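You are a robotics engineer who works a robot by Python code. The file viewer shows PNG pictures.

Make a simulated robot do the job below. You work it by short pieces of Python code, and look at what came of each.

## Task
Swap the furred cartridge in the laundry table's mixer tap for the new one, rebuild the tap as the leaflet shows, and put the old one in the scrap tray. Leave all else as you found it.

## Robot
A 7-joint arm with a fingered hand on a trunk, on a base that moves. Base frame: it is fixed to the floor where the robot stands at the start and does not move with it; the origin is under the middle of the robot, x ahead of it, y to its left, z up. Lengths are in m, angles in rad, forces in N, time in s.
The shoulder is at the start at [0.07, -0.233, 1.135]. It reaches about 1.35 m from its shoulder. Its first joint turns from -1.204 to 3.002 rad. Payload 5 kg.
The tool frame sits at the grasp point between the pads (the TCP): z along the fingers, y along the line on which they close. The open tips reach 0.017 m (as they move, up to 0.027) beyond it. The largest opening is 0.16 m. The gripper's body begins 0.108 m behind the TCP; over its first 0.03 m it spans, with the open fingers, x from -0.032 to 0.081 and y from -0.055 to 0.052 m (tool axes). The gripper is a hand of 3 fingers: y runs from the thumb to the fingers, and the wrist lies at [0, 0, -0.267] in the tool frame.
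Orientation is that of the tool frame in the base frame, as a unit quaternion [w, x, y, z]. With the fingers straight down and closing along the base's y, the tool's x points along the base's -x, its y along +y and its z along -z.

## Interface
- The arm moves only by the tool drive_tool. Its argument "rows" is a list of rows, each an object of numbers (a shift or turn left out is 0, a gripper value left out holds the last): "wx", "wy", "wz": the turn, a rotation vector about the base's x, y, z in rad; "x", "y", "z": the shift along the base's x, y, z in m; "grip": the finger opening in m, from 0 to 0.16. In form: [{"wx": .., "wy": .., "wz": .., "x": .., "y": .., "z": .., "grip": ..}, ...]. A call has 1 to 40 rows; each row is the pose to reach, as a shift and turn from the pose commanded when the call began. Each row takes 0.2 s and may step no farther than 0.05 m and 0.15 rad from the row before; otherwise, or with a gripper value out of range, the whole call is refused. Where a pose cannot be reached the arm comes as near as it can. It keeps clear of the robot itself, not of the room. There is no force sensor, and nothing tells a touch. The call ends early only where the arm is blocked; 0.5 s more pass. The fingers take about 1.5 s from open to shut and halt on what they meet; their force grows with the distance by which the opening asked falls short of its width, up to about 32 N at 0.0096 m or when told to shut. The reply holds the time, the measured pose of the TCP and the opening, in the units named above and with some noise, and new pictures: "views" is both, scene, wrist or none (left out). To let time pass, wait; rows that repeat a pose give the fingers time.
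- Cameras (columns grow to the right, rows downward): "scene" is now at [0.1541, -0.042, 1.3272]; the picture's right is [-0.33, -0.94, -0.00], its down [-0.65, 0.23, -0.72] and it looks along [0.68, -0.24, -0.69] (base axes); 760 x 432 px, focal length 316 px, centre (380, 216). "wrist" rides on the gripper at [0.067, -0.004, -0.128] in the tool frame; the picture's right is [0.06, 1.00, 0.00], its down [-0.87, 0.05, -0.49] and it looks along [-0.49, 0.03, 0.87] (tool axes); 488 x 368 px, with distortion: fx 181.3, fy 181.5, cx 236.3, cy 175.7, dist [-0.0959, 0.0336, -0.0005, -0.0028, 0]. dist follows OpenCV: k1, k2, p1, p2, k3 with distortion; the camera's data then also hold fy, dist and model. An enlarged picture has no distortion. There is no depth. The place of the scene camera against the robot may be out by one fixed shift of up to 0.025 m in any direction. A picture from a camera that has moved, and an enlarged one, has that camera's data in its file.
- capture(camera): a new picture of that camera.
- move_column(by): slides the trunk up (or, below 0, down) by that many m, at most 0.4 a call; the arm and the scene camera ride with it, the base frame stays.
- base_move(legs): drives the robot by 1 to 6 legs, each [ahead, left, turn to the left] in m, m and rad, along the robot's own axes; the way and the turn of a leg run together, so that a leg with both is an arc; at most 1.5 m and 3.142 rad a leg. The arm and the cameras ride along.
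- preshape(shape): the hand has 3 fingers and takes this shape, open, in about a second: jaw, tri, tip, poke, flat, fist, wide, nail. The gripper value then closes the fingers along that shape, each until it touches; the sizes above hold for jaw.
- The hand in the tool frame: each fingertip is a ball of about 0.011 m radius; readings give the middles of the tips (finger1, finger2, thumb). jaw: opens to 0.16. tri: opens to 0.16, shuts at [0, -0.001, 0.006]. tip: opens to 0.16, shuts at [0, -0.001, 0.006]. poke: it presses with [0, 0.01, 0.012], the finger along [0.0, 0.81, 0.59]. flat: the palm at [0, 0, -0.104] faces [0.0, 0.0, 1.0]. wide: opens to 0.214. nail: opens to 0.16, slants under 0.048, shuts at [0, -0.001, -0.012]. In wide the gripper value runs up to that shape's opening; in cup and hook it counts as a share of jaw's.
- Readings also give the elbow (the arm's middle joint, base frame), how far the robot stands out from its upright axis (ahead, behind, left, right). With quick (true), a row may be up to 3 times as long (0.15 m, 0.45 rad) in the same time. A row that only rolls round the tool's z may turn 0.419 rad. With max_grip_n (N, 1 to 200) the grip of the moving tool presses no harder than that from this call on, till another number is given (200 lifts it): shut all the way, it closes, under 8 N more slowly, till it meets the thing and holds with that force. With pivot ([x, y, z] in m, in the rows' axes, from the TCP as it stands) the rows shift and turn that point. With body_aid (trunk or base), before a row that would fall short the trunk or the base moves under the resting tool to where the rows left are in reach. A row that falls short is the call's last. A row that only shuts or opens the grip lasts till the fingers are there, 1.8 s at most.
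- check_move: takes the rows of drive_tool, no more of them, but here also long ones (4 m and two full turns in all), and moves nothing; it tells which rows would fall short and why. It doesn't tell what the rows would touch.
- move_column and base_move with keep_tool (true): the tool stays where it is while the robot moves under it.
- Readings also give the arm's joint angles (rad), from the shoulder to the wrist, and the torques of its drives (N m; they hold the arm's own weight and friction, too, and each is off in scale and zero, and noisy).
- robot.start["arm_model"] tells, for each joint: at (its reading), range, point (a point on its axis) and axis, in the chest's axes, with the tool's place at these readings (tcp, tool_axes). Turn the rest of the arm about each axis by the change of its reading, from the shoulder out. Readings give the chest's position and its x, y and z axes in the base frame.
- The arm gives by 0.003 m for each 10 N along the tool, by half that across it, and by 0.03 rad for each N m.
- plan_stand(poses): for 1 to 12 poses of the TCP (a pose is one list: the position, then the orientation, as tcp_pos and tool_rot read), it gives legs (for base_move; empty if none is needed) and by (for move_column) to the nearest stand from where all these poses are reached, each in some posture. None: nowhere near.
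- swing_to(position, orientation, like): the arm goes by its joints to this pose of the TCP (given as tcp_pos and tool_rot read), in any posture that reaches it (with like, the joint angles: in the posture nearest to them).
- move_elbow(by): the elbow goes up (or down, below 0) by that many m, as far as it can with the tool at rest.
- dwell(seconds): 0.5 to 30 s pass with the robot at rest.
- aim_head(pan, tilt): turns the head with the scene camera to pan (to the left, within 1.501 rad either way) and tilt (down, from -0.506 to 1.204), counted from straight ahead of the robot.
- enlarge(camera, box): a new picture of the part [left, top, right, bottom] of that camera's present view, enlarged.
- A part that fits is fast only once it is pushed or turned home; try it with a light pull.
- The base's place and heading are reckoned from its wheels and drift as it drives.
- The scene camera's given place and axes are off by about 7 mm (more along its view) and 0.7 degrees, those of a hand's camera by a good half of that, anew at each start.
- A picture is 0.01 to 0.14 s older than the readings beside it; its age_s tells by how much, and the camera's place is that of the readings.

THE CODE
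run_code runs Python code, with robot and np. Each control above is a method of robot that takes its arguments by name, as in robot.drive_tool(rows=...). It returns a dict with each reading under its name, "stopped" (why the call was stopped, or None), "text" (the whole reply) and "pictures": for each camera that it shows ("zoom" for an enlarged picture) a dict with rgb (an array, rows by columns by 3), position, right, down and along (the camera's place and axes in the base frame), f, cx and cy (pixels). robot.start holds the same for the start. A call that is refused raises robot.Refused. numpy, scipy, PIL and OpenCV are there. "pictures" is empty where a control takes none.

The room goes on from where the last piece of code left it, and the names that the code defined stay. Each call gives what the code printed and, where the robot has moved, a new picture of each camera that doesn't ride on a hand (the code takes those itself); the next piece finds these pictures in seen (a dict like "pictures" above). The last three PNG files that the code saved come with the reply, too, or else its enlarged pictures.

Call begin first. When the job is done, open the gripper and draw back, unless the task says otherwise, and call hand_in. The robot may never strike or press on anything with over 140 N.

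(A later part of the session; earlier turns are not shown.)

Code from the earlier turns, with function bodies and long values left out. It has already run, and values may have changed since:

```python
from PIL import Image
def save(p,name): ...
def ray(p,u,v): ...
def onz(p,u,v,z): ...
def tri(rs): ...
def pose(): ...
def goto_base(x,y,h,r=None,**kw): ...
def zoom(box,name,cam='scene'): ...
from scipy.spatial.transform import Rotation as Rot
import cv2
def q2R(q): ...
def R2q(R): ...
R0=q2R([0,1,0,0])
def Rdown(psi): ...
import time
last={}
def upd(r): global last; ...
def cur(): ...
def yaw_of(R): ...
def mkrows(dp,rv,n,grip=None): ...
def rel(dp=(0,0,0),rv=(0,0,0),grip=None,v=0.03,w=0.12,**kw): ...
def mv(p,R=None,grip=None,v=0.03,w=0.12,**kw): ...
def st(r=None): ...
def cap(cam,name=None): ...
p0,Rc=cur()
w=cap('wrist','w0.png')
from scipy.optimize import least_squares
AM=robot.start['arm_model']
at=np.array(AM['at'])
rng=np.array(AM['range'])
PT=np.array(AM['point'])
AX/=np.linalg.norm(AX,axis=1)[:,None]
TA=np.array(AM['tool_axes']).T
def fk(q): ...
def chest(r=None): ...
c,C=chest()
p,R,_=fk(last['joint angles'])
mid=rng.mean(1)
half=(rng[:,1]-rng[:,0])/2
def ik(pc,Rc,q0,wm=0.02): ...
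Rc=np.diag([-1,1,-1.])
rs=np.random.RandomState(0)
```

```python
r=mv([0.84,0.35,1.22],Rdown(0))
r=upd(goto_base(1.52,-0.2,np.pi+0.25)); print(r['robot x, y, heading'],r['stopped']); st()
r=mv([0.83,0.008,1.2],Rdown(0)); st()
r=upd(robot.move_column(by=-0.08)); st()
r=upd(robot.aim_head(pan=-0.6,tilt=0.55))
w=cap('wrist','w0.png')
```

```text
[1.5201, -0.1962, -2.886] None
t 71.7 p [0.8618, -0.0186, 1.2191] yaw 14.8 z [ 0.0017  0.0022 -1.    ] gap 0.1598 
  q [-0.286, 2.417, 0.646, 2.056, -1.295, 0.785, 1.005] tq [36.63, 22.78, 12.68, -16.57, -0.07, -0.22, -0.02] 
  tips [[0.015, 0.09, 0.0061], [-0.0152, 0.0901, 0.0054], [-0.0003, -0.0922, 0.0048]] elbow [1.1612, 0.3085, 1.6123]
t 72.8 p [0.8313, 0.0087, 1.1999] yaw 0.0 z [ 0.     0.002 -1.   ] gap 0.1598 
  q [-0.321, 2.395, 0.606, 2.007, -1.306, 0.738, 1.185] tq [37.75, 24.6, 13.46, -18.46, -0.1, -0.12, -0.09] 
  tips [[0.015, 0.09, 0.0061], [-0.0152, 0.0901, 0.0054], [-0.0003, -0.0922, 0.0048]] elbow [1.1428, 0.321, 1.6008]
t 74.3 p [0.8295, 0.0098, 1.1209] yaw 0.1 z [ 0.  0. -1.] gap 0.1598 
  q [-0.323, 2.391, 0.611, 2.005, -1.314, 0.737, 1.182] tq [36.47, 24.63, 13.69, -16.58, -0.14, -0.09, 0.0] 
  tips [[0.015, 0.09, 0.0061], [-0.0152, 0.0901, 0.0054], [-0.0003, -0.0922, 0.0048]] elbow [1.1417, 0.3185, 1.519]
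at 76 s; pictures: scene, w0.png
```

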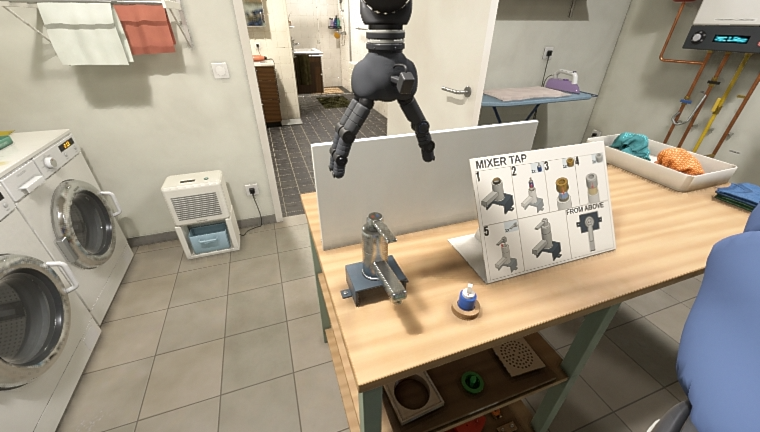

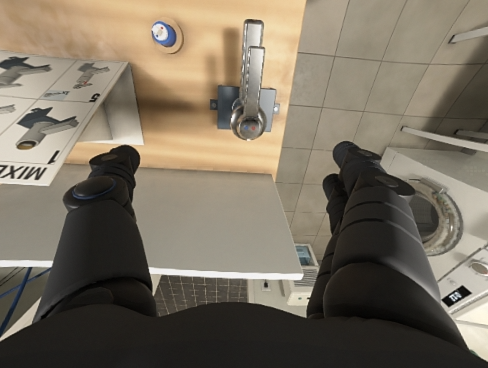

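```python
WK=dict(f=181.3,fy=181.5,cx=236.3,cy=175.7,dist=np.array([-0.0959,0.0336,-0.0005,-0.0028,0]))
def proj(p,X):
    d=np.array(X)-np.array(p['position'])
    x,y,z=d@np.array(p['right']),d@np.array(p['down']),d@np.array(p['along'])
    x,y=x/z,y/z
    if 'dist' in p and p['dist'] is not None:
        k1,k2,p1,p2,k3=p['dist'];r2=x*x+y*y;k=1+k1*r2+k2*r2*r2
        x,y=x*k+2*p1*x*y+p2*(r2+2*x*x),y*k+p1*(r2+2*y*y)+2*p2*x*y
    return np.array([p['cx']+p['f']*x,p['cy']+p.get('fy',p['f'])*y])
def zat(cam,X,name=None,mag=6):
    p=cap(cam)
    H,W=p['rgb'].shape[:2]
    u,v=proj(p,X); w,h=W/mag,H/mag
    l=int(round(np.clip(u-w/2,0,W-w-1)));t=int(round(np.clip(v-h/2,0,H-h-1)))
    z=robot.enlarge(camera=cam,box=[l,t,l+int(round(w)),t+int(round(h))])
    q=z['pictures']['zoom']; upd(z)
    q['tcp']=np.array(last['tcp_pos']);q['rot']=last['tool_rot'];q['tips']=last['fingertips']
    if name: save(q,name)
    return q
TAP=np.array([0.8257,0.0078,0.9886])
z=zat('wrist',TAP,'z0.png',4)
print({k:v for k,v in z.items() if k!='rgb'},z['rgb'].shape)
z=zat('wrist',[0.967,0.174,0.86],'z1.png',6)
z=zat('scene',[0.83,0.01,0.93],'z2.png',3)
print(robot.enlarge(camera='wrist',box=[200,100,280,160])['text'])
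```

```text
{'position': array([0.8971, 0.0158, 1.2479]), 'right': array([ 0.0635, -0.998 , -0.0016]), 'down': array([-0.8695, -0.0561,  0.4909]), 'along': array([-0.4899, -0.0298, -0.8712]), 'f': 702.3, 'cx': 231.5, 'cy': 365.2, 'age_s': 0.036, 'tcp': array([0.8299, 0.0093, 1.1196]), 'rot': [0.0, 1.0, 0.001, 0.0], 'tips': [[0.015, 0.09, 0.0061], [-0.0152, 0.0901, 0.0054], [-0.0003, -0.0922, 0.0048]]} (372, 488, 3)
5.97 times; it has an f, cx and cy of its own
at 76 s; pictures: z0.png, z1.png, z2.png
```

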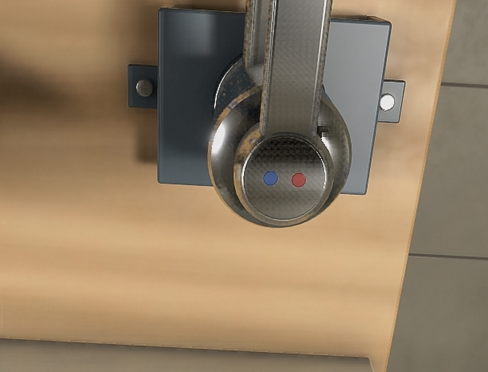

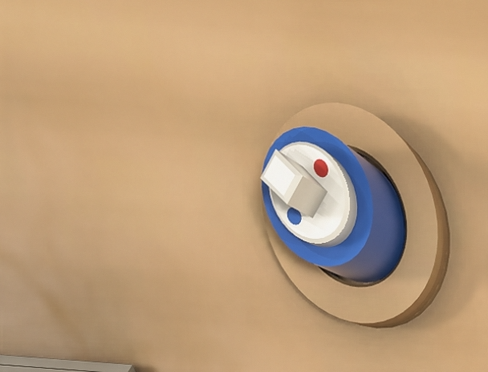

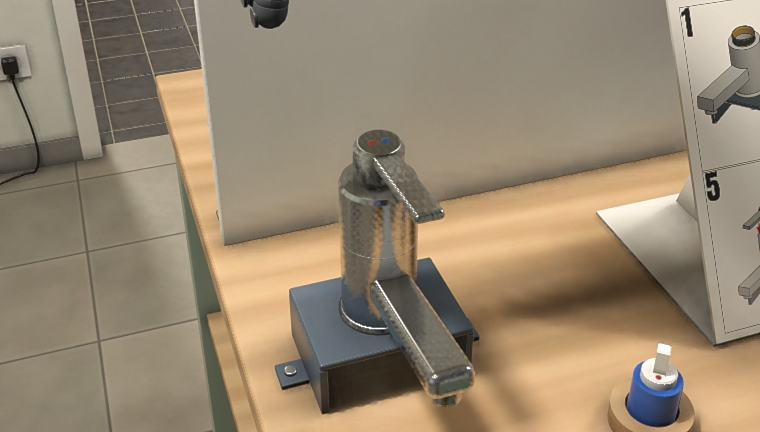

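```python
def blob(p,color,near=None,amin=20,amax=5000):
    im=np.asarray(p['rgb']).astype(float);R_,G,B=im[...,0],im[...,1],im[...,2]
    if color=='r': m=(R_>1.6*G)&(R_>1.5*B)&(R_>70)&(np.abs(G-B)<0.22*R_)
    else: m=(B>1.35*R_)&(B>1.2*G)&(B>80)
    n,lab,stt,cen=cv2.connectedComponentsWithStats(m.astype(np.uint8))
    c=[(cen[i]+0.5,stt[i,4]) for i in range(1,n) if amin<stt[i,4]<amax and stt[i,4]>0.5*stt[i,2]*stt[i,3]]
    if not c: return None
    if near is None: return max(c,key=lambda a:a[1])[0]
    return min(c,key=lambda a:np.linalg.norm(a[0]-near))[0]
CAR=np.array([0.967,0.174,0.855])
cal=[]
for (x,y,z_,ps) in [(0.83,0.008,1.12,0),(0.83,0.008,1.05,0),(0.88,0.008,1.05,0),(0.80,0.03,1.06,0),(0.83,0.008,1.05,0.8),(0.83,0.008,1.05,1.57),(0.84,0.05,1.10,1.57),(0.83,0.008,1.05,-0.8),(0.83,0.008,1.05,-1.45),(0.86,-0.03,1.10,-1.45),(0.87,0.05,1.06,0),(0.87,-0.03,1.06,0)]:
    mv([x,y,z_],Rdown(ps)); upd(robot.dwell(seconds=0.5))
    a=zat('wrist',TAP,None,6)
    cal.append(a)
    print(last['tcp_pos'],last['joint angles'],blob(a,'r'),blob(a,'b',blob(a,'r')))
def sheet(ps,name,cols=4,scale=0.6):
    ims=[cv2.resize(np.asarray(p['rgb']).astype(np.uint8),(int(488*scale),int(368*scale)),interpolation=cv2.INTER_AREA) for p in ps]
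    while len(ims)%cols: ims.append(ims[0]*0)
    Image.fromarray(np.vstack([np.hstack(ims[i:i+cols]) for i in range(0,len(ims),cols)])).save(name)
sheet(cal,'s.png')
```

```text
[0.8297, 0.0082, 1.1191] [-0.325, 2.395, 0.613, 2.005, -1.312, 0.738, 1.183] [338.1732 176.6352] [295.0695 174.0936]
[0.8313, 0.0084, 1.0512] [-0.387, 2.344, 0.597, 2.08, -1.234, 0.63, 1.271] [361.9525 174.4213] [305.3021 172.2469]
[0.8819, 0.0084, 1.0516] [-0.339, 2.307, 0.62, 2.192, -1.253, 0.634, 1.337] [354.6417 195.4014] [303.854  192.8499]
[0.7989, 0.0293, 1.0576] [-0.396, 2.356, 0.56, 2.0, -1.248, 0.637, 1.173] None [314.5748 166.8622]
[0.8271, 0.0082, 1.0508] [-0.363, 2.386, 0.536, 2.077, -1.175, 0.648, 0.468] None None
[0.8319, 0.0069, 1.0491] [-0.347, 2.393, 0.513, 2.087, -1.147, 0.654, -0.291] None None
[0.8397, 0.0494, 1.1014] [-0.236, 2.375, 0.463, 2.054, -1.239, 0.719, -0.407] None None
[0.8309, 0.0093, 1.052] [-0.398, 2.342, 0.606, 2.077, -1.246, 0.635, 2.054] [310.3847 106.0946] [265.4849 145.2257]
[0.8284, 0.0087, 1.0478] [-0.424, 2.323, 0.648, 2.08, -1.278, 0.606, 2.716] [233.5427  79.1623] [223.0753 138.672 ]
[0.8603, -0.0311, 1.0995] [-0.375, 2.381, 0.714, 2.094, -1.288, 0.71, 2.777] [248.0048 110.0411] [237.876  150.4347]
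[0.8706, 0.0503, 1.0606] [-0.227, 2.325, 0.454, 2.162, -1.206, 0.654, 1.241] [356.3394 183.1697] [307.3307 180.8118]
[0.8691, -0.0302, 1.0592] [-0.347, 2.403, 0.606, 2.164, -1.148, 0.663, 1.403] [348.9146 190.8069] [298.4427 188.2342]
at 102 s; pictures: scene, s.png
```

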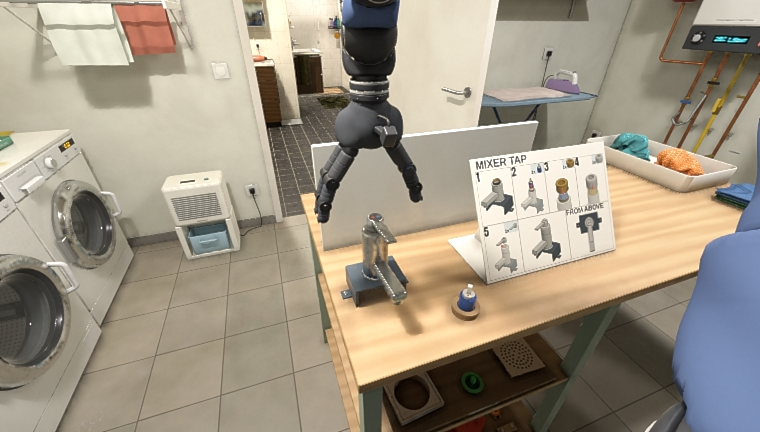

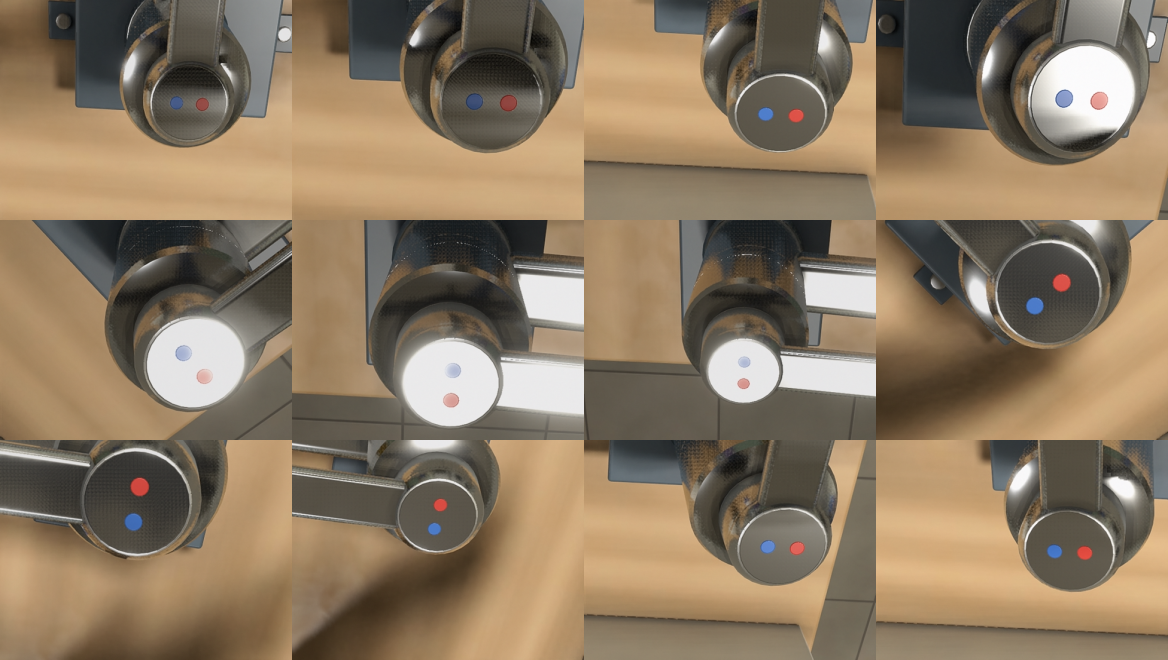

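```python
def blob(p,color,near=None,amin=20,amax=5000):
    im=cv2.GaussianBlur(np.asarray(p['rgb']).astype(np.float32),(0,0),0.8);R_,G,B=im[...,0],im[...,1],im[...,2]
    if color=='r': m=((R_-G)>22)&(np.abs(G-B)<0.3*(R_-G))
    else: m=((B-R_)>18)&((B-G)>14)
    n,lab,stt,cen=cv2.connectedComponentsWithStats(m.astype(np.uint8))
    c=[(cen[i]+0.5,stt[i,4]) for i in range(1,n) if amin<stt[i,4]<amax and stt[i,4]>0.55*stt[i,2]*stt[i,3]]
    if not c: return None
    if near is None: return max(c,key=lambda a:a[1])[0]
    return min(c,key=lambda a:np.linalg.norm(a[0]-near))[0]
obs=[]
for a in cal:
    r_=blob(a,'r');b_=blob(a,'b',r_); print(r_,b_)
    obs.append((a,r_,b_))
def camfix(p,x):
    M=np.array([p['right'],p['down'],p['along']]).T
    u,s,vt=np.linalg.svd(M);M=u@vt
    M2=M@Rot.from_rotvec(x[3:6]).as_matrix()
    q=dict(p);q['position']=np.array(p['position'])+M@x[:3];q['right'],q['down'],q['along']=M2.T
    return q
def res(x):
    o=[]
    for a,r_,b_ in obs:
        q=camfix(a,x)
        o+=list(proj(q,x[6:9])-r_)+list(proj(q,x[9:12])-b_)
    return np.r_[np.array(o)/2,x[:3]/0.004,x[3:6]/0.007]
s=least_squares(res,np.r_[np.zeros(6),TAP,TAP],x_scale=0.001)
print(s.x);print((s.fun[:-6]*2).reshape(-1,4).round(1))
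print('sd',np.sqrt(np.diag(np.linalg.inv(s.jac.T@s.jac))))
WX=s.x[:6]
for a in cal:
    R=q2R(a['rot']);print(R.inv().apply(np.array(a['position'])-a['tcp']),R.inv().apply(a['along']))
```

```text
[338.0577 176.4975] [295.1026 174.0636]
[361.9284 174.3899] [305.     171.9153]
[354.6228 195.4142] [303.6578 192.9477]
[373.0747 170.4125] [314.6774 166.8824]
[340.6508 265.4298] [306.3383 225.5243]
[266.1271 305.016 ] [271.2584 255.1375]
[266.7094 276.9219] [268.3059 240.7271]
[310.463  106.0537] [265.4841 145.175 ]
[233.4933  79.2396] [223.106  138.6165]
[247.9729 110.0928] [237.9179 150.4602]
[356.3173 183.2651] [307.2448 180.8159]
[348.8728 190.8786] [298.4172 188.3146]
[ 0.002  -0.0018  0.0047 -0.0045 -0.0127  0.01    0.8308 -0.0128  0.9943
  0.8309 -0.0028  0.9944]
[[-1.5 -0.5 -1.8 -0.8]
 [-0.8  4.2 -0.7  4. ]
 [-1.2 -6.6 -0.9 -6.8]
 [-3.4 -0.3 -3.5 -0.6]
 [ 3.1 -1.9  2.5 -1.3]
 [ 0.2  5.4 -1.7  5.5]
 [ 1.  -0.1  0.8 -0.2]
 [ 3.  -6.6  2.5 -6.4]
 [ 3.1  1.5  2.4  1.5]
 [ 2.3  1.6  1.9  2. ]
 [-0.7  3.6 -0.2  3.5]
 [-3.6  0.  -3.6 -0. ]]
sd [0.0006 0.002  0.0034 0.003  0.0029 0.0027 0.0002 0.0001 0.0039 0.0001
 0.0001 0.0039]
[ 0.0667 -0.0039 -0.1287] [-0.4899  0.0293  0.8713]
[ 0.067  -0.0051 -0.1283] [-0.4901  0.0294  0.8712]
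[ 0.065  -0.0048 -0.128 ] [-0.4907  0.0314  0.8708]
[ 0.0668 -0.0042 -0.1292] [-0.4901  0.0313  0.8711]
[ 0.0676 -0.0042 -0.1281] [-0.4908  0.0331  0.8707]
[ 0.0689 -0.0045 -0.1294] [-0.4911  0.0322  0.8705]
[ 0.0687 -0.0034 -0.1278] [-0.4917  0.0295  0.8702]
[ 0.0657 -0.0046 -0.1266] [-0.4921  0.0303  0.87  ]
[ 0.0675 -0.0054 -0.1282] [-0.4934  0.0319  0.8691]
[ 0.067  -0.0041 -0.1266] [-0.491   0.0314  0.8706]
[ 0.0676 -0.0048 -0.1291] [-0.4905  0.0316  0.8708]
[ 0.0667 -0.0029 -0.1293] [-0.4903  0.032   0.871 ]
at 102 s; pictures: none, as the robot has not moved
```

```python
T=[];Cp=[];Q=[];J=[]
t0=time.time()
for i in range(12):
    r=robot.capture(camera='wrist');p=r['pictures']['wrist']
    T.append(r.get('tcp_pos'));Cp.append(p['position']);Q.append(r.get('tool_rot'));J.append(r.get('joint angles'))
print(time.time()-t0,r['text'],list(r.keys()))
print(np.array(Cp));print(T,Q,J)
T=[]
for i in range(10):
    r=robot.dwell(seconds=0.5);T.append(r['tcp_pos']+r['tool_rot']+r['joint angles']+r['chest position'])
print(np.array(T))
```

```text
9.148162126541138 taken ['stopped', 'text', 'taken', 'pictures']
[[ 0.9363 -0.0273  1.1882]
 [ 0.9363 -0.0273  1.1882]
 [ 0.9363 -0.0273  1.1882]
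 [ 0.9363 -0.0273  1.1882]
 [ 0.9363 -0.0273  1.1882]
 [ 0.9363 -0.0273  1.1882]
 [ 0.9363 -0.0273  1.1882]
 [ 0.9363 -0.0273  1.1882]
 [ 0.9363 -0.0273  1.1882]
 [ 0.9363 -0.0273  1.1882]
 [ 0.9363 -0.0273  1.1882]
 [ 0.9363 -0.0273  1.1882]]
[None, None, None, None, None, None, None, None, None, None, None, None] [None, None, None, None, None, None, None, None, None, None, None, None] [None, None, None, None, None, None, None, None, None, None, None, None]
[[ 0.8692 -0.0291  1.062   0.      1.      0.     -0.002  -0.347   2.403
   0.604   2.162  -1.148   0.663   1.401   1.5181 -0.1949  1.123 ]
 [ 0.8692 -0.029   1.062   0.      1.      0.     -0.002  -0.347   2.403
   0.604   2.162  -1.148   0.663   1.401   1.5182 -0.1949  1.123 ]
 [ 0.8692 -0.029   1.062   0.      1.      0.     -0.002  -0.347   2.403
   0.604   2.162  -1.148   0.663   1.401   1.5182 -0.1949  1.123 ]
 [ 0.8692 -0.029   1.062   0.      1.      0.     -0.002  -0.347   2.403
   0.604   2.162  -1.148   0.663   1.401   1.5182 -0.1949  1.123 ]
 [ 0.8692 -0.029   1.062   0.      1.      0.     -0.002  -0.347   2.403
   0.604   2.162  -1.148   0.663   1.401   1.5182 -0.1949  1.123 ]
 [ 0.8692 -0.029   1.062   0.      1.      0.     -0.002  -0.347   2.403
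   0.604   2.162  -1.148   0.663   1.401   1.5182 -0.1949  1.123 ]
 [ 0.8692 -0.029   1.062   0.      1.      0.     -0.002  -0.347   2.403
   0.604   2.162  -1.148   0.663   1.401   1.5182 -0.1949  1.123 ]
 [ 0.8692 -0.029   1.062   0.      1.      0.     -0.002  -0.347   2.403
   0.604   2.162  -1.148   0.663   1.401   1.5182 -0.1949  1.123 ]
 [ 0.8692 -0.029   1.062   0.      1.      0.     -0.002  -0.347   2.403
   0.604   2.162  -1.148   0.663   1.401   1.5182 -0.1949  1.123 ]
 [ 0.8692 -0.029   1.062   0.      1.      0.     -0.002  -0.347   2.403
   0.604   2.162  -1.148   0.663   1.401   1.5182 -0.1949  1.123 ]]
at 107 s; pictures: scene
```

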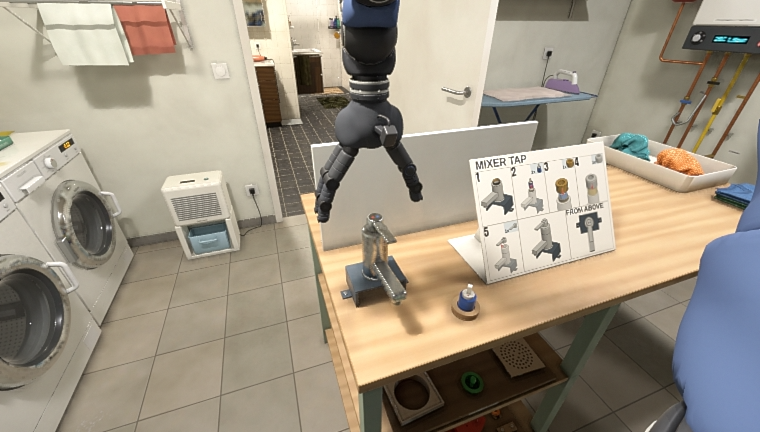

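```python
cp,cR=cur()
LOG=[]
def rel(dp=(0,0,0),rv=(0,0,0),grip=None,v=0.03,w=0.12,**kw):
    global cp,cR
    dp=np.array(dp,float);rv=np.array(rv,float)
    n=max(1,int(np.ceil(max(np.linalg.norm(dp)/v,np.linalg.norm(rv)/w)-1e-9)))
    k=int(np.ceil(n/40))
    for j in range(k):
        r=upd(robot.drive_tool(rows=mkrows(dp/k,rv/k,int(np.ceil(n/k)),grip),**kw))
        cp=cp+dp/k;cR=Rot.from_rotvec(rv/k)*cR
        pm,Rm=cur()
        LOG.append((cp.copy(),cR,pm,Rm))
        if r['stopped'] or 'short' in r['text'] or np.linalg.norm(pm-cp)>0.006:
            print('ATTN',r['stopped'],'meas-cmd',pm-cp,[l for l in r['text'].split('\n') if ':' not in l or 'short' in l or 'block' in l])
            if r['stopped']: break
    return r
def mv(p,R=None,grip=None,v=0.03,w=0.12,**kw):
    rv=np.zeros(3) if R is None else (R*cR.inv()).as_rotvec()
    return rel(np.array(p)-cp,rv,grip,v,w,**kw)
def zat(cam,X,name=None,mag=6):
    p=cap(cam)
    H,W=p['rgb'].shape[:2]
    u,v=proj(p,X); w,h=W/mag,H/mag
    l=int(round(np.clip(u-w/2,0,W-w-1)));t=int(round(np.clip(v-h/2,0,H-h-1)))
    z=robot.enlarge(camera=cam,box=[l,t,l+int(round(w)),t+int(round(h))])
    q=z['pictures']['zoom']
    q['tcp']=np.array(last['tcp_pos']);q['rot']=last['tool_rot'];q['tips']=last['fingertips'];q['cp']=cp.copy();q['cR']=cR
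    if name: save(q,name)
    return q
TAP=np.array([0.8308,-0.0078,0.994])
cal2=[]
for (x,y,z_,ps) in [(0.83,-0.008,1.12,0),(0.83,-0.008,1.04,0),(0.88,-0.008,1.04,0),(0.83,-0.008,1.04,0),(0.80,0.01,1.05,0),(0.83,-0.008,1.04,0),(0.83,-0.008,1.04,0.8),(0.83,-0.008,1.04,1.57),(0.83,0.04,1.10,1.57),(0.83,-0.008,1.04,0),(0.83,-0.008,1.04,-0.8),(0.83,-0.008,1.04,-1.45),(0.86,-0.05,1.10,-1.45),(0.87,0.05,1.05,0),(0.87,-0.06,1.05,0),(0.83,-0.008,1.04,0)]:
    mv([x,y,z_],Rdown(ps)); upd(robot.dwell(seconds=0.5))
    a=zat('wrist',TAP,None,6)
    cal2.append(a)
    r_=blob(a,'r')
    print((a['tcp']-cp)*1000,(np.array(a['position'])-cp-cR.apply([0.067,-0.004,-0.128]))*1000,(q2R(a['rot'])*cR.inv()).as_rotvec()*1000,((r_-[a['cx'],a['cy']])/a['f']*180))
```

```text
[ 1.4 -2.1  0.3] [ 0.8 -0.3  0.6] [ 4. -4.  2.] [  3.3543 -47.4247]
[-0.7  0.5 -0.2] [ 0.4 -0.6  0.3] [ 4. -4.  2.] [  3.9262 -27.3179]
[ 1.  -1.9  1.1] [-0.6 -0.8  2.3] [ 0. -4.  0.] [ 0.8071 15.1761]
[ 1.1  0.4 -0.8] [1.2 1.  1. ] [ 0. -4.  2.] [  5.8044 -25.4029]
[ 1.3  1.4 -0.4] [0.6 2.1 1.2] [ 0. -6.  0.] [ 26.6413 -57.6344]
[ 1.5 -1.   0.8] [ 0.1 -0.4  1.3] [-2. -4.  2.] [  4.305  -25.4983]
[-0.3  1.4  1.8] [-0.3099  1.0503  1.2   ] [-0.2845 -4.4641 -0.7233] [  4.4147 -22.6511]
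[ 1.7  0.6 -0.5] [ 1.7466 -0.3032  1.6   ] [ 0.      0.     -4.8614] [ -0.1836 -21.1349]
[-0.4  0.4  0.1] [0.2466 0.2968 1.6   ] [ 0.      0.     -4.8614] [-0.8144 -6.9616]
[0.5 1.3 0.3] [-1.1  1.  -0.5] [ 4. -6. -4.] [  6.2605 -26.3745]
[ 0.7 -0.2  0.6] [-0.5488 -0.024   0.2   ] [-3.8956 -9.2139 -3.7413] [  3.4286 -29.7981]
[0.4 0.4 1.7] [0.4555 1.0298 2.5   ] [-3.8073 -7.3128 -1.9562] [ -0.104  -31.9223]
[-0.5  0.5  1. ] [0.5555 1.8298 1.5   ] [-4.1487 -1.6674 -1.9562] [ 15.514  -14.6283]
[0.7 0.  0. ] [-0.1  1.2  2.2] [-0. -4. -2.] [52.9994  5.9033]
[-1.6  1.4  0.8] [-0.7  0.9  0.8] [ 0. -4. -2.] [-42.2921  -0.2843]
[2.1 2.2 2.6] [0.8 2.3 1.6] [ 0. -4. -2.] [  6.6406 -26.6828]
at 140 s; pictures: scene, 187_zoom.png, 191_zoom.png, 195_zoom.png
```

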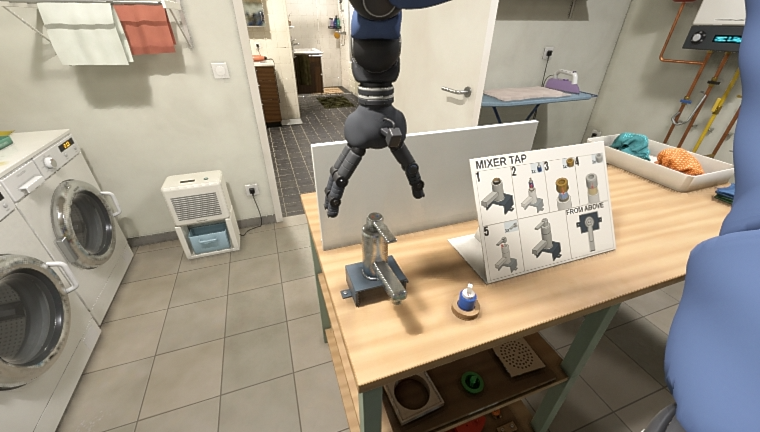

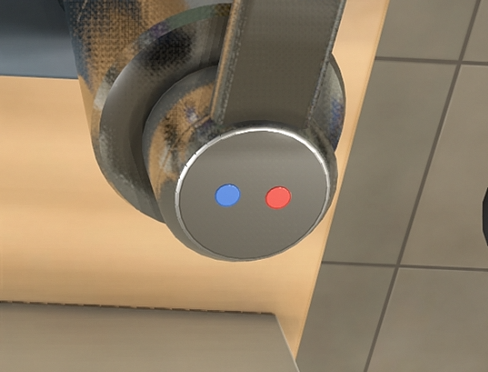

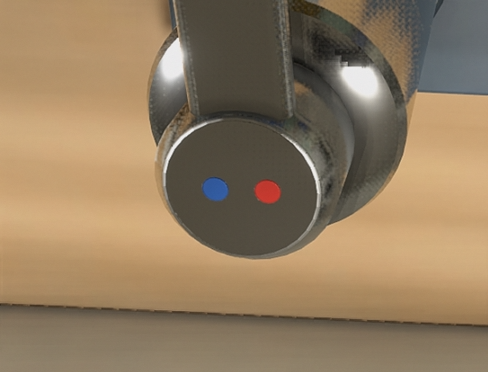

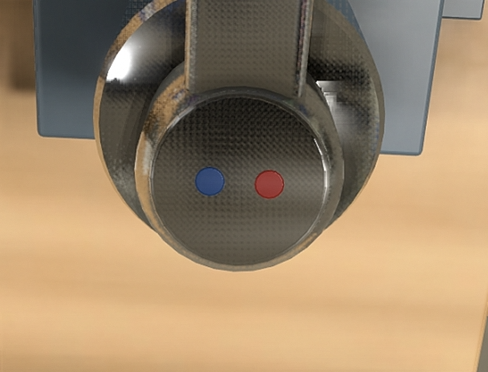

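```python
cal3=[]
for (x,y,z_,rv) in [(0.83,-0.008,1.09,[0,0,0]),(0.87,-0.008,1.08,[0,0.5,0]),(0.85,-0.008,1.05,[0,0.6,0]),(0.82,-0.008,1.09,[0,-0.25,0]),(0.83,0.02,1.10,[-0.45,0,0]),(0.84,0.02,1.09,[-0.5,0.3,0]),(0.83,-0.02,1.10,[0.25,0.2,0])]:
    R=Rot.from_rotvec(rv)*R0
    d=np.array([x,y,z_])-cp;w_=(R*cR.inv()).as_rotvec()
    t=robot.check_move(rows=mkrows(d,w_,1))['text']
    if 'would fall short' in t: print('skip',t[:100]);continue
    mv([x,y,z_],R); upd(robot.dwell(seconds=0.5))
    a=zat('wrist',TAP,None,6)
    cal3.append(a)
mv([0.83,-0.008,1.09],R0)
obs=[]
for a in cal+cal2+cal3:
    r_=blob(a,'r');b_=blob(a,'b',r_)
    if r_ is not None and b_ is not None: obs.append((a,r_,b_))
def res(x):
    o=[]
    for a,r_,b_ in obs:
        q=camfix(a,x)
        o+=list(proj(q,x[6:9])-r_)+list(proj(q,x[9:12])-b_)
    return np.r_[np.array(o)/4,x[:3]/0.004,x[3:6]/0.007]
s=least_squares(res,np.r_[np.zeros(6),TAP,TAP],x_scale=0.001,loss='soft_l1')
print(len(obs),s.x);print((s.fun[:-6]*4).reshape(-1,4)[:,:2].round(0).T)
print('sd',np.sqrt(np.diag(np.linalg.inv(s.jac.T@s.jac))))
WX=s.x[:6]
sheet(cal3,'s.png')
```

```text
35 [ 0.0014  0.0013  0.0006 -0.0018 -0.0073  0.0026  0.8315 -0.013   1.0003
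  0.8315 -0.003   1.0003]
[[-2. -0. -3. -1.  5.  2. -0.  1. -1. -2. -1. -6.  3.  3.  0. -1.  4. -2.
  -0. -3. -3.  4. -5.  7.  4.  0.  1.  3.  3.  4. -5. -2. -2. -1.  0.]
 [-2.  2. -7. -2. -2.  8.  2. -9.  0.  3.  5. -2.  0.  4. -6.  2.  0. -6.
   1. -8. -0. -1.  2.  2.  0. -5.  2.  5.  2. -0.  1. -2.  1. -3.  6.]]
sd [0.0009 0.0008 0.0008 0.0035 0.0041 0.0035 0.0002 0.0002 0.0007 0.0002
 0.0002 0.0007]
at 156 s; pictures: scene, s.png
```

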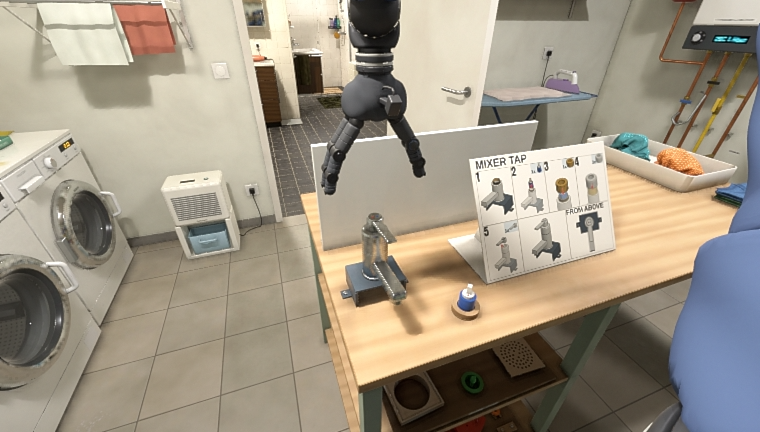

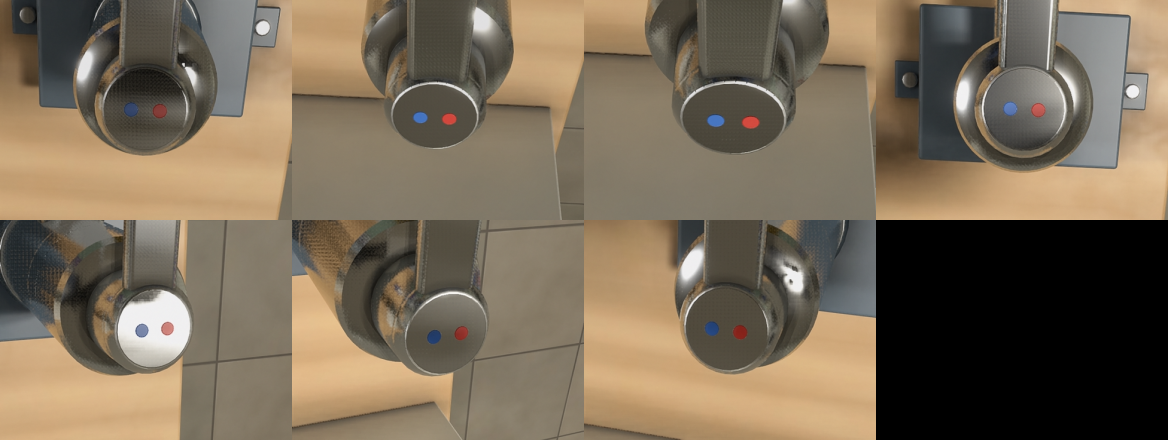

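```python
AXY=np.array([0.8315,-0.008])
def zw(X,name=None,mag=6):
    return camfix(zat('wrist',X,name,mag),WX)
cv_=[]
mv([0.95,0.10,1.09],R0)
for (x,y,z_,ps) in [(0.96,0.15,0.95,0),(0.93,0.14,0.93,0),(0.98,0.15,0.93,0.8),(0.99,0.16,0.93,1.3),(0.99,0.15,0.93,-0.6)]:
    mv([x,y,z_],Rdown(ps)); upd(robot.dwell(seconds=0.5))
    cv_.append(zw([0.97,0.158,0.85],None,3.5)); 
st()
sheet(cv_,'s.png',3,1.0)
X,e=tri([ray(a,*blob(a,'r')) for a in cv_]);print(X,e)
```

```text
t 170.9 p [0.9899, 0.1503, 0.931] yaw -34.7 z [ 0.0038 -0.0012 -1.    ] gap 0.1598 
  q [0.065, 2.128, 0.024, 2.459, -1.176, 0.41, 1.82] tq [18.29, 37.59, 12.71, -11.54, -0.08, 0.04, -0.01] 
  tips [[0.015, 0.09, 0.0061], [-0.0152, 0.0901, 0.0054], [-0.0003, -0.0922, 0.0048]] elbow [1.2558, 0.4668, 1.4251]
[0.9663 0.1524 0.8541] [0.000911979427320148, 0.0010225696764813528, 0.0008733452821096396, 0.0006939085032635707, 0.0008037322199456343]
at 171 s; pictures: scene, s.png
```

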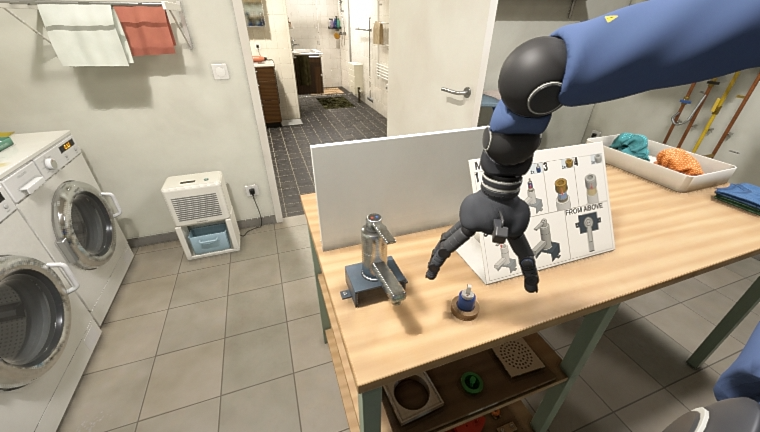

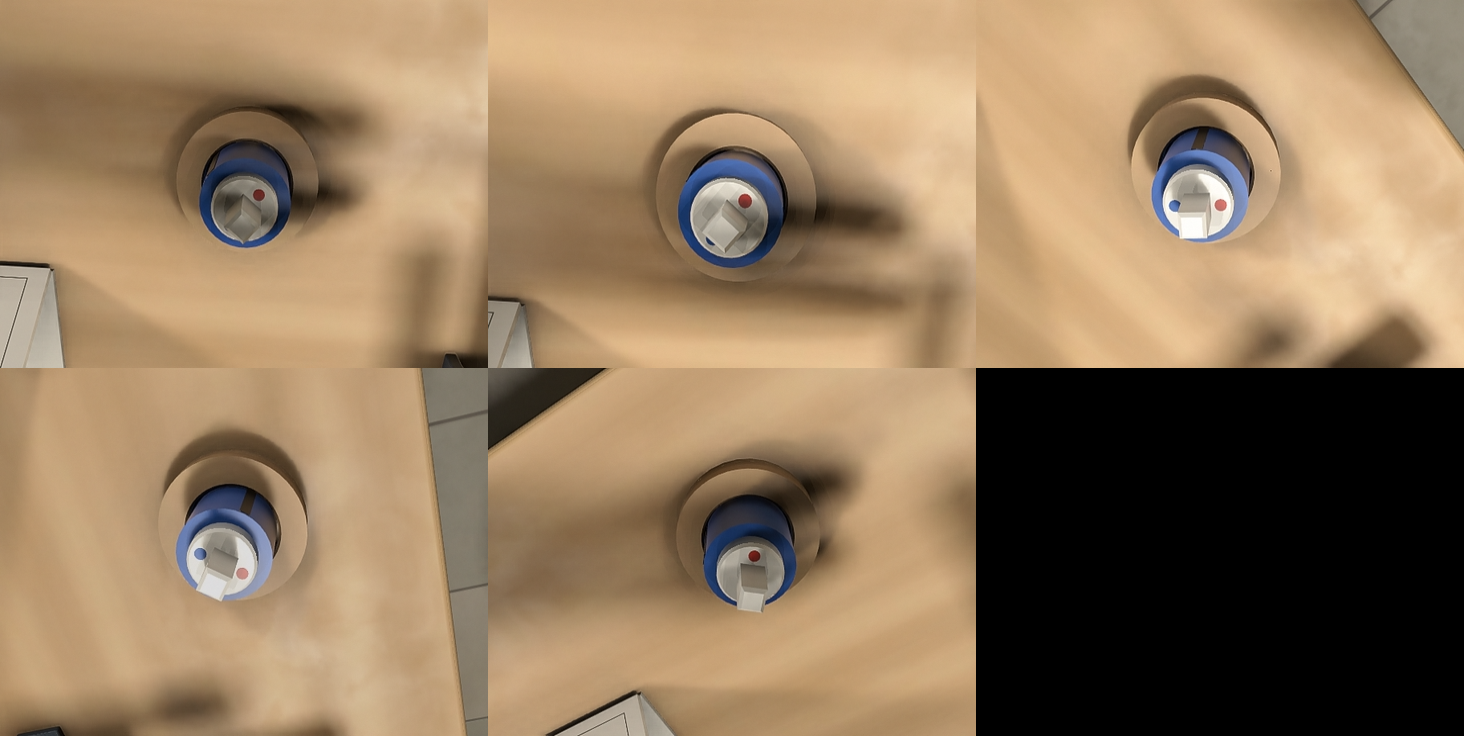

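```python
def circ(c,r,z,n=72):
    a=np.linspace(0,2*np.pi,n+1);return np.c_[c[0]+r*np.cos(a),c[1]+r*np.sin(a),np.full(n+1,z)]
def overlay(p,curves,name=None,s=2,cols=None):
    im=cv2.resize(np.asarray(p['rgb']).astype(np.uint8),None,fx=s,fy=s,interpolation=cv2.INTER_CUBIC)
    pal=[(0,255,0),(255,0,255),(255,255,0),(0,255,255),(255,80,0),(255,255,255)]
    for i,c in enumerate(curves):
        pts=np.array([proj(p,X) for X in c])*s-0.5
        for k in range(0,len(pts)-1,2 if len(pts)>20 else 1):
            cv2.line(im,tuple(np.round(pts[k]*16).astype(int)),tuple(np.round(pts[k+1]*16).astype(int)),pal[i%6],1,cv2.LINE_AA,4)
    if name: Image.fromarray(im).save(name)
    return im
mv([0.975,0.165,0.905],Rdown(0.85)); upd(robot.dwell(seconds=0.5))
c1=zw([0.96,0.158,0.845],None,6)
overlay(c1,[],'z0.png')
r_=blob(c1,'r');print(onz(c1,*r_,0.8541))
mv([0.95,0.15,0.905],Rdown(0.85)); upd(robot.dwell(seconds=0.5))
c2=zw([0.96,0.158,0.845],None,6)
overlay(c2,[],'z1.png')
s1=zat('scene',[0.96,0.158,0.83],'z2.png',6)
st()
```

```text
[0.9668 0.1522 0.8541]
t 175.7 p [0.9489, 0.1479, 0.9048] yaw 48.8 z [ 0.  0. -1.] gap 0.1598 
  q [-0.075, 2.145, 0.052, 2.389, -1.115, 0.349, 0.347] tq [24.77, 35.7, 13.09, -11.17, -0.2, -0.06, 0.08] 
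  tips [[0.015, 0.09, 0.0061], [-0.0152, 0.0901, 0.0054], [-0.0003, -0.0922, 0.0048]] elbow [1.2204, 0.4457, 1.4266]
at 176 s; pictures: scene, z0.png, z1.png, z2.png
```

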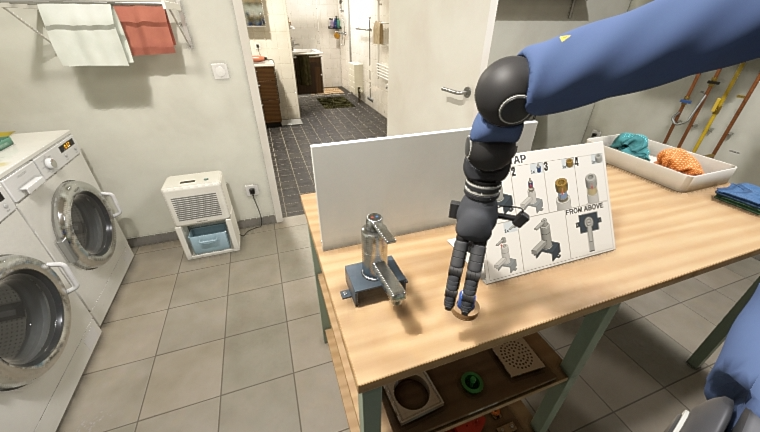

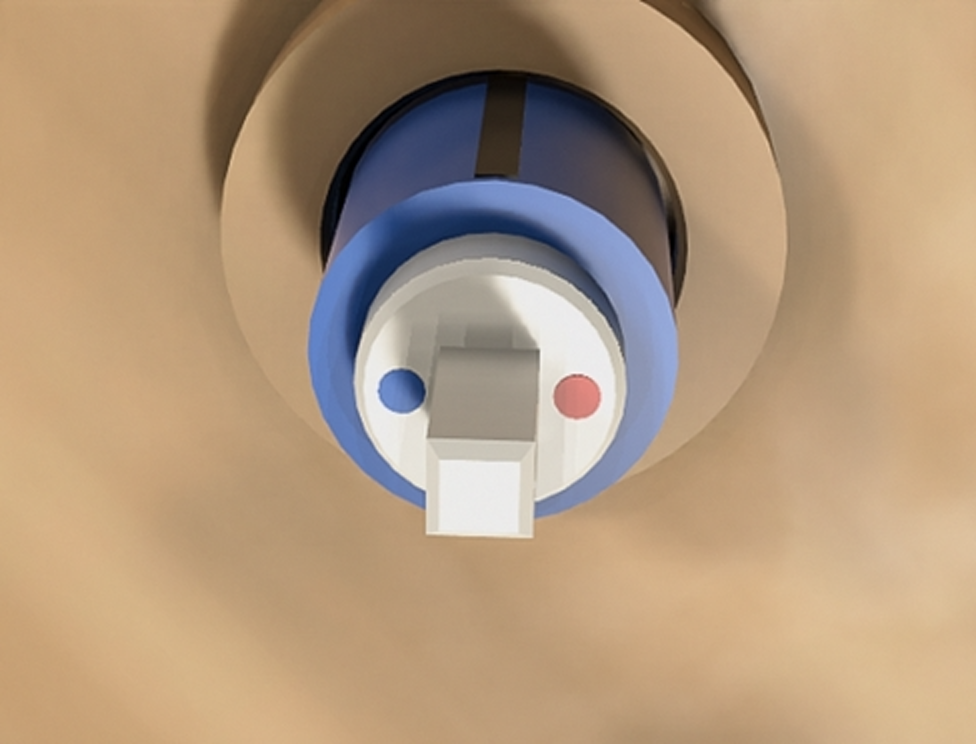

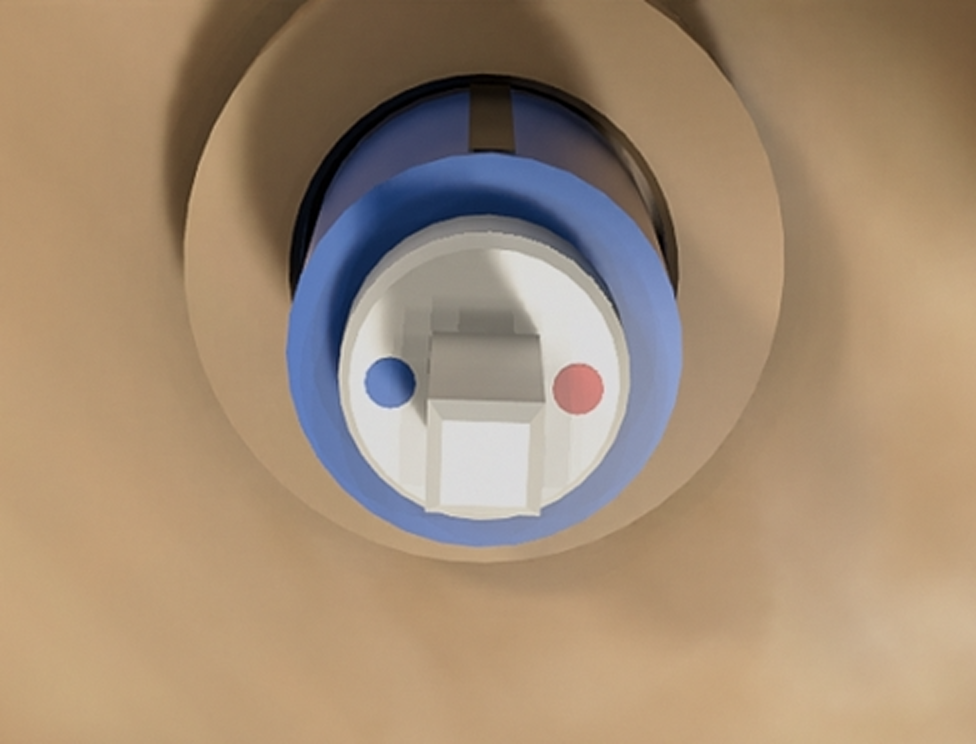

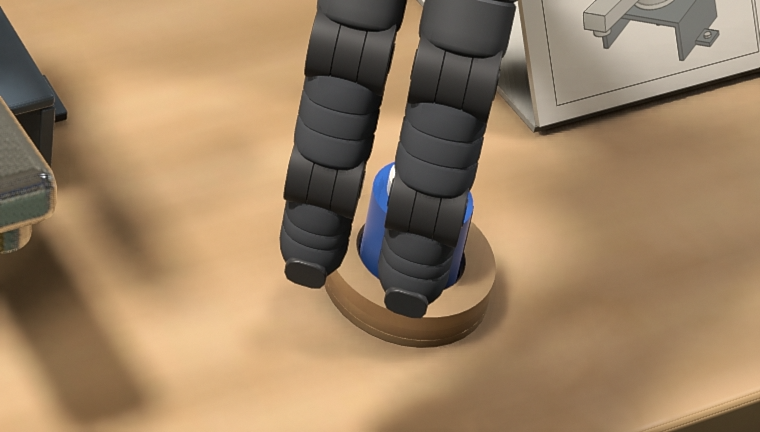

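```python
for c,rr,bb in ((c1,(577,396),(402,391)),(c2,(578,389),(390,382))):
    a=onz(c,rr[0]/2,rr[1]/2,0.8541);b=onz(c,bb[0]/2,bb[1]/2,0.8541)
    d=b-a;print((a+b)/2,np.linalg.norm(d),np.arctan2(d[1],d[0])-np.pi/2)
NEW=np.array([0.9605,0.1577])
def zonaxis(p,u,v,c,r=0,ang=None):
    # height at which the ray passes the vertical line c
    o,d=ray(p,u,v);t=((np.array(c)-o[:2])@d[:2])/(d[:2]@d[:2]);return o+t*d
print('stem top',zonaxis(c1,479/2,497/2,NEW),zonaxis(c2,485/2,464/2,NEW))
print('blue top',zonaxis(c1,493/2,350/2,NEW),zonaxis(c2,484/2,349/2,NEW))
print('holder top',zonaxis(c1,504/2,235/2,NEW),zonaxis(c2,484/2,263/2,NEW))
for z_,l,r_ in ((0.845,(288,349),(682,349)),(0.854,(340,375),(630,375)),(0.872,(427,455),(542,455)),(0.805,(185,263),(784,263)),(0.805,(290,263),(679,263))):
    print(z_,np.linalg.norm(onz(c2,l[0]/2,l[1]/2,z_)-onz(c2,r_[0]/2,r_[1]/2,z_)))
mv([0.95,0.15,1.05],Rdown(0.85))
mv([0.93,0.10,1.06],Rdown(1.2),grip=0.06)
rel(grip=0.032);st()
s2=zat('scene',cp+[0,0,0.06],'z0.png',3)
s3=zat('scene',[0.96,0.158,0.83],None,6)
s4=zat('scene',[0.84,-0.008,0.95],None,5)
overlay(s3,[],'z1.png',1.5);overlay(s4,[],'z2.png',1.5)
```

```text
[0.9606 0.1575 0.8541] 0.015959458834477133 0.8795520780368813
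[0.9602 0.1585 0.8541] 0.015947013743274674 0.8718118533874231
stem top [0.9606 0.1576 0.8752] [0.9599 0.1581 0.8737]
blue top [0.9606 0.1576 0.8442] [0.9599 0.1581 0.8411]
holder top [0.9607 0.1575 0.8125] [0.96   0.1581 0.8084]
0.845 0.03479353300514395
0.854 0.024531723224688853
0.872 0.008916457013113383
0.805 0.06289380864389202
0.805 0.04084420457652919
t 180.6 p [0.9308, 0.0997, 1.0616] yaw 68.6 z [ 0.0017  0.0011 -1.    ] gap 0.0296 
  q [0.0, 2.34, 0.227, 2.278, -1.138, 0.684, 0.019] tq [22.66, 30.65, 12.04, -17.36, -0.18, 0.08, 0.09] 
  tips [[0.0148, 0.0251, 0.0058], [-0.0154, 0.0246, 0.006], [-0.0002, -0.0263, 0.0046]] elbow [1.2578, 0.3794, 1.5207]
at 181 s; pictures: scene, z0.png, z1.png, z2.png
```

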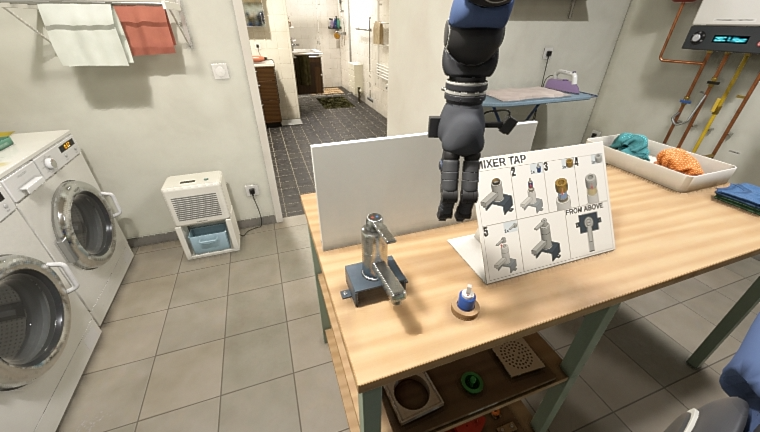

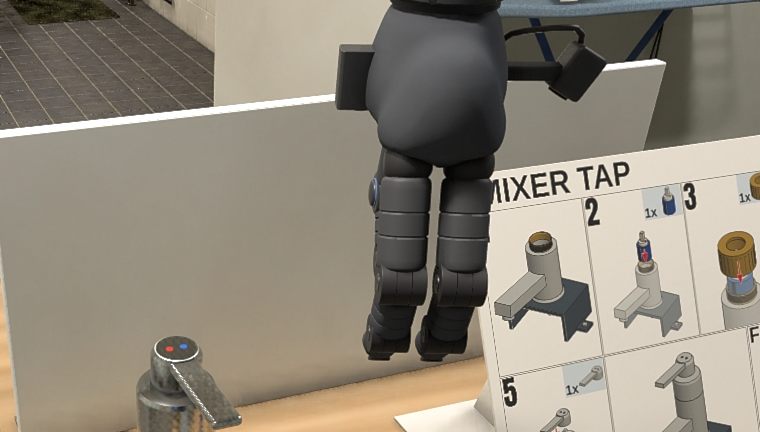

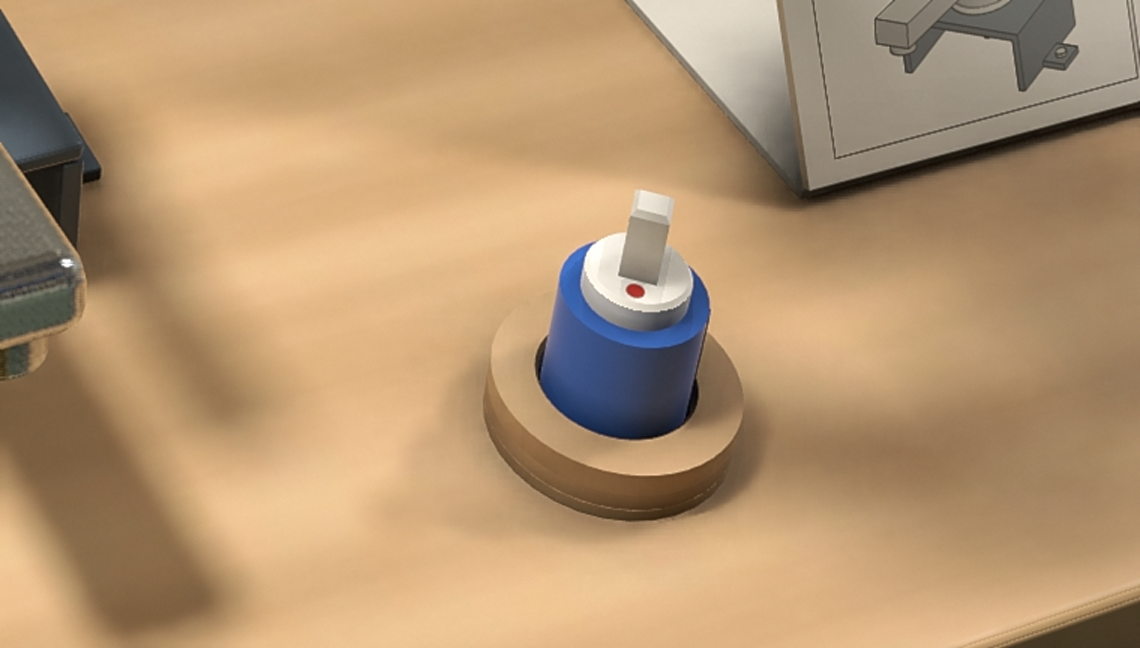

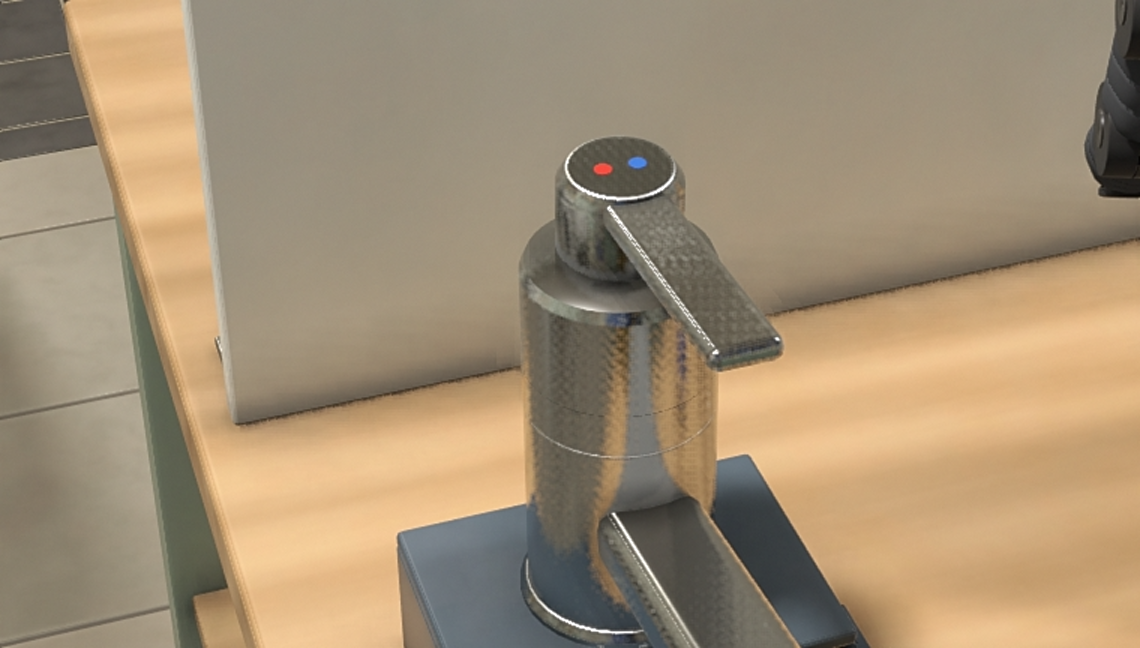

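```python
known=[(s4,(602.5,169.5),[0.8315,-0.013,1.0003]),(s4,(637.5,162.5),[0.8315,-0.003,1.0003]),(s3,(635.5,290.5),[0.9665,0.1528,0.8541])]
def res(x):
    o=[]
    for a,uv,X in known: o+=list((proj(camfix(a,x),X)-np.array(uv)/1.5)/0.7)
    return np.r_[o,x[:3]/0.015,x[3:]/0.01]
s=least_squares(res,np.zeros(6),x_scale=0.001);SX=s.x;print(SX,s.fun)
def zs(X,name=None,mag=6): return camfix(zat('scene',X,name,mag),SX)
S3=camfix(s3,SX);S4=camfix(s4,SX)
def cyl(c,r,z0,z1): return [circ(c,r,z0),circ(c,r,z1)]
NEW=np.array([0.9604,0.158])
overlay(S3,[circ(NEW,0.0175,0.845),circ(NEW,0.0123,0.854),circ(NEW,0.004,0.875),circ(NEW,0.031,0.81),circ(NEW,0.031,0.793)],'z1.png',1.5)
overlay(S4,[circ(AXY,0.015,1.0),circ(AXY,0.017,0.975),circ(AXY,0.0275,0.965),circ(AXY,0.0275,0.92),circ(AXY,0.031,0.845)],'z2.png',1.5)
```

```text
[-0.0143 -0.0024 -0.0029  0.0006 -0.0034 -0.0121] [ 0.1156 -0.3451 -0.2449  0.4466  0.0941 -0.0879 -0.9554 -0.1596 -0.1903
  0.0579 -0.3448 -1.2075]
at 181 s; pictures: z1.png, z2.png
```

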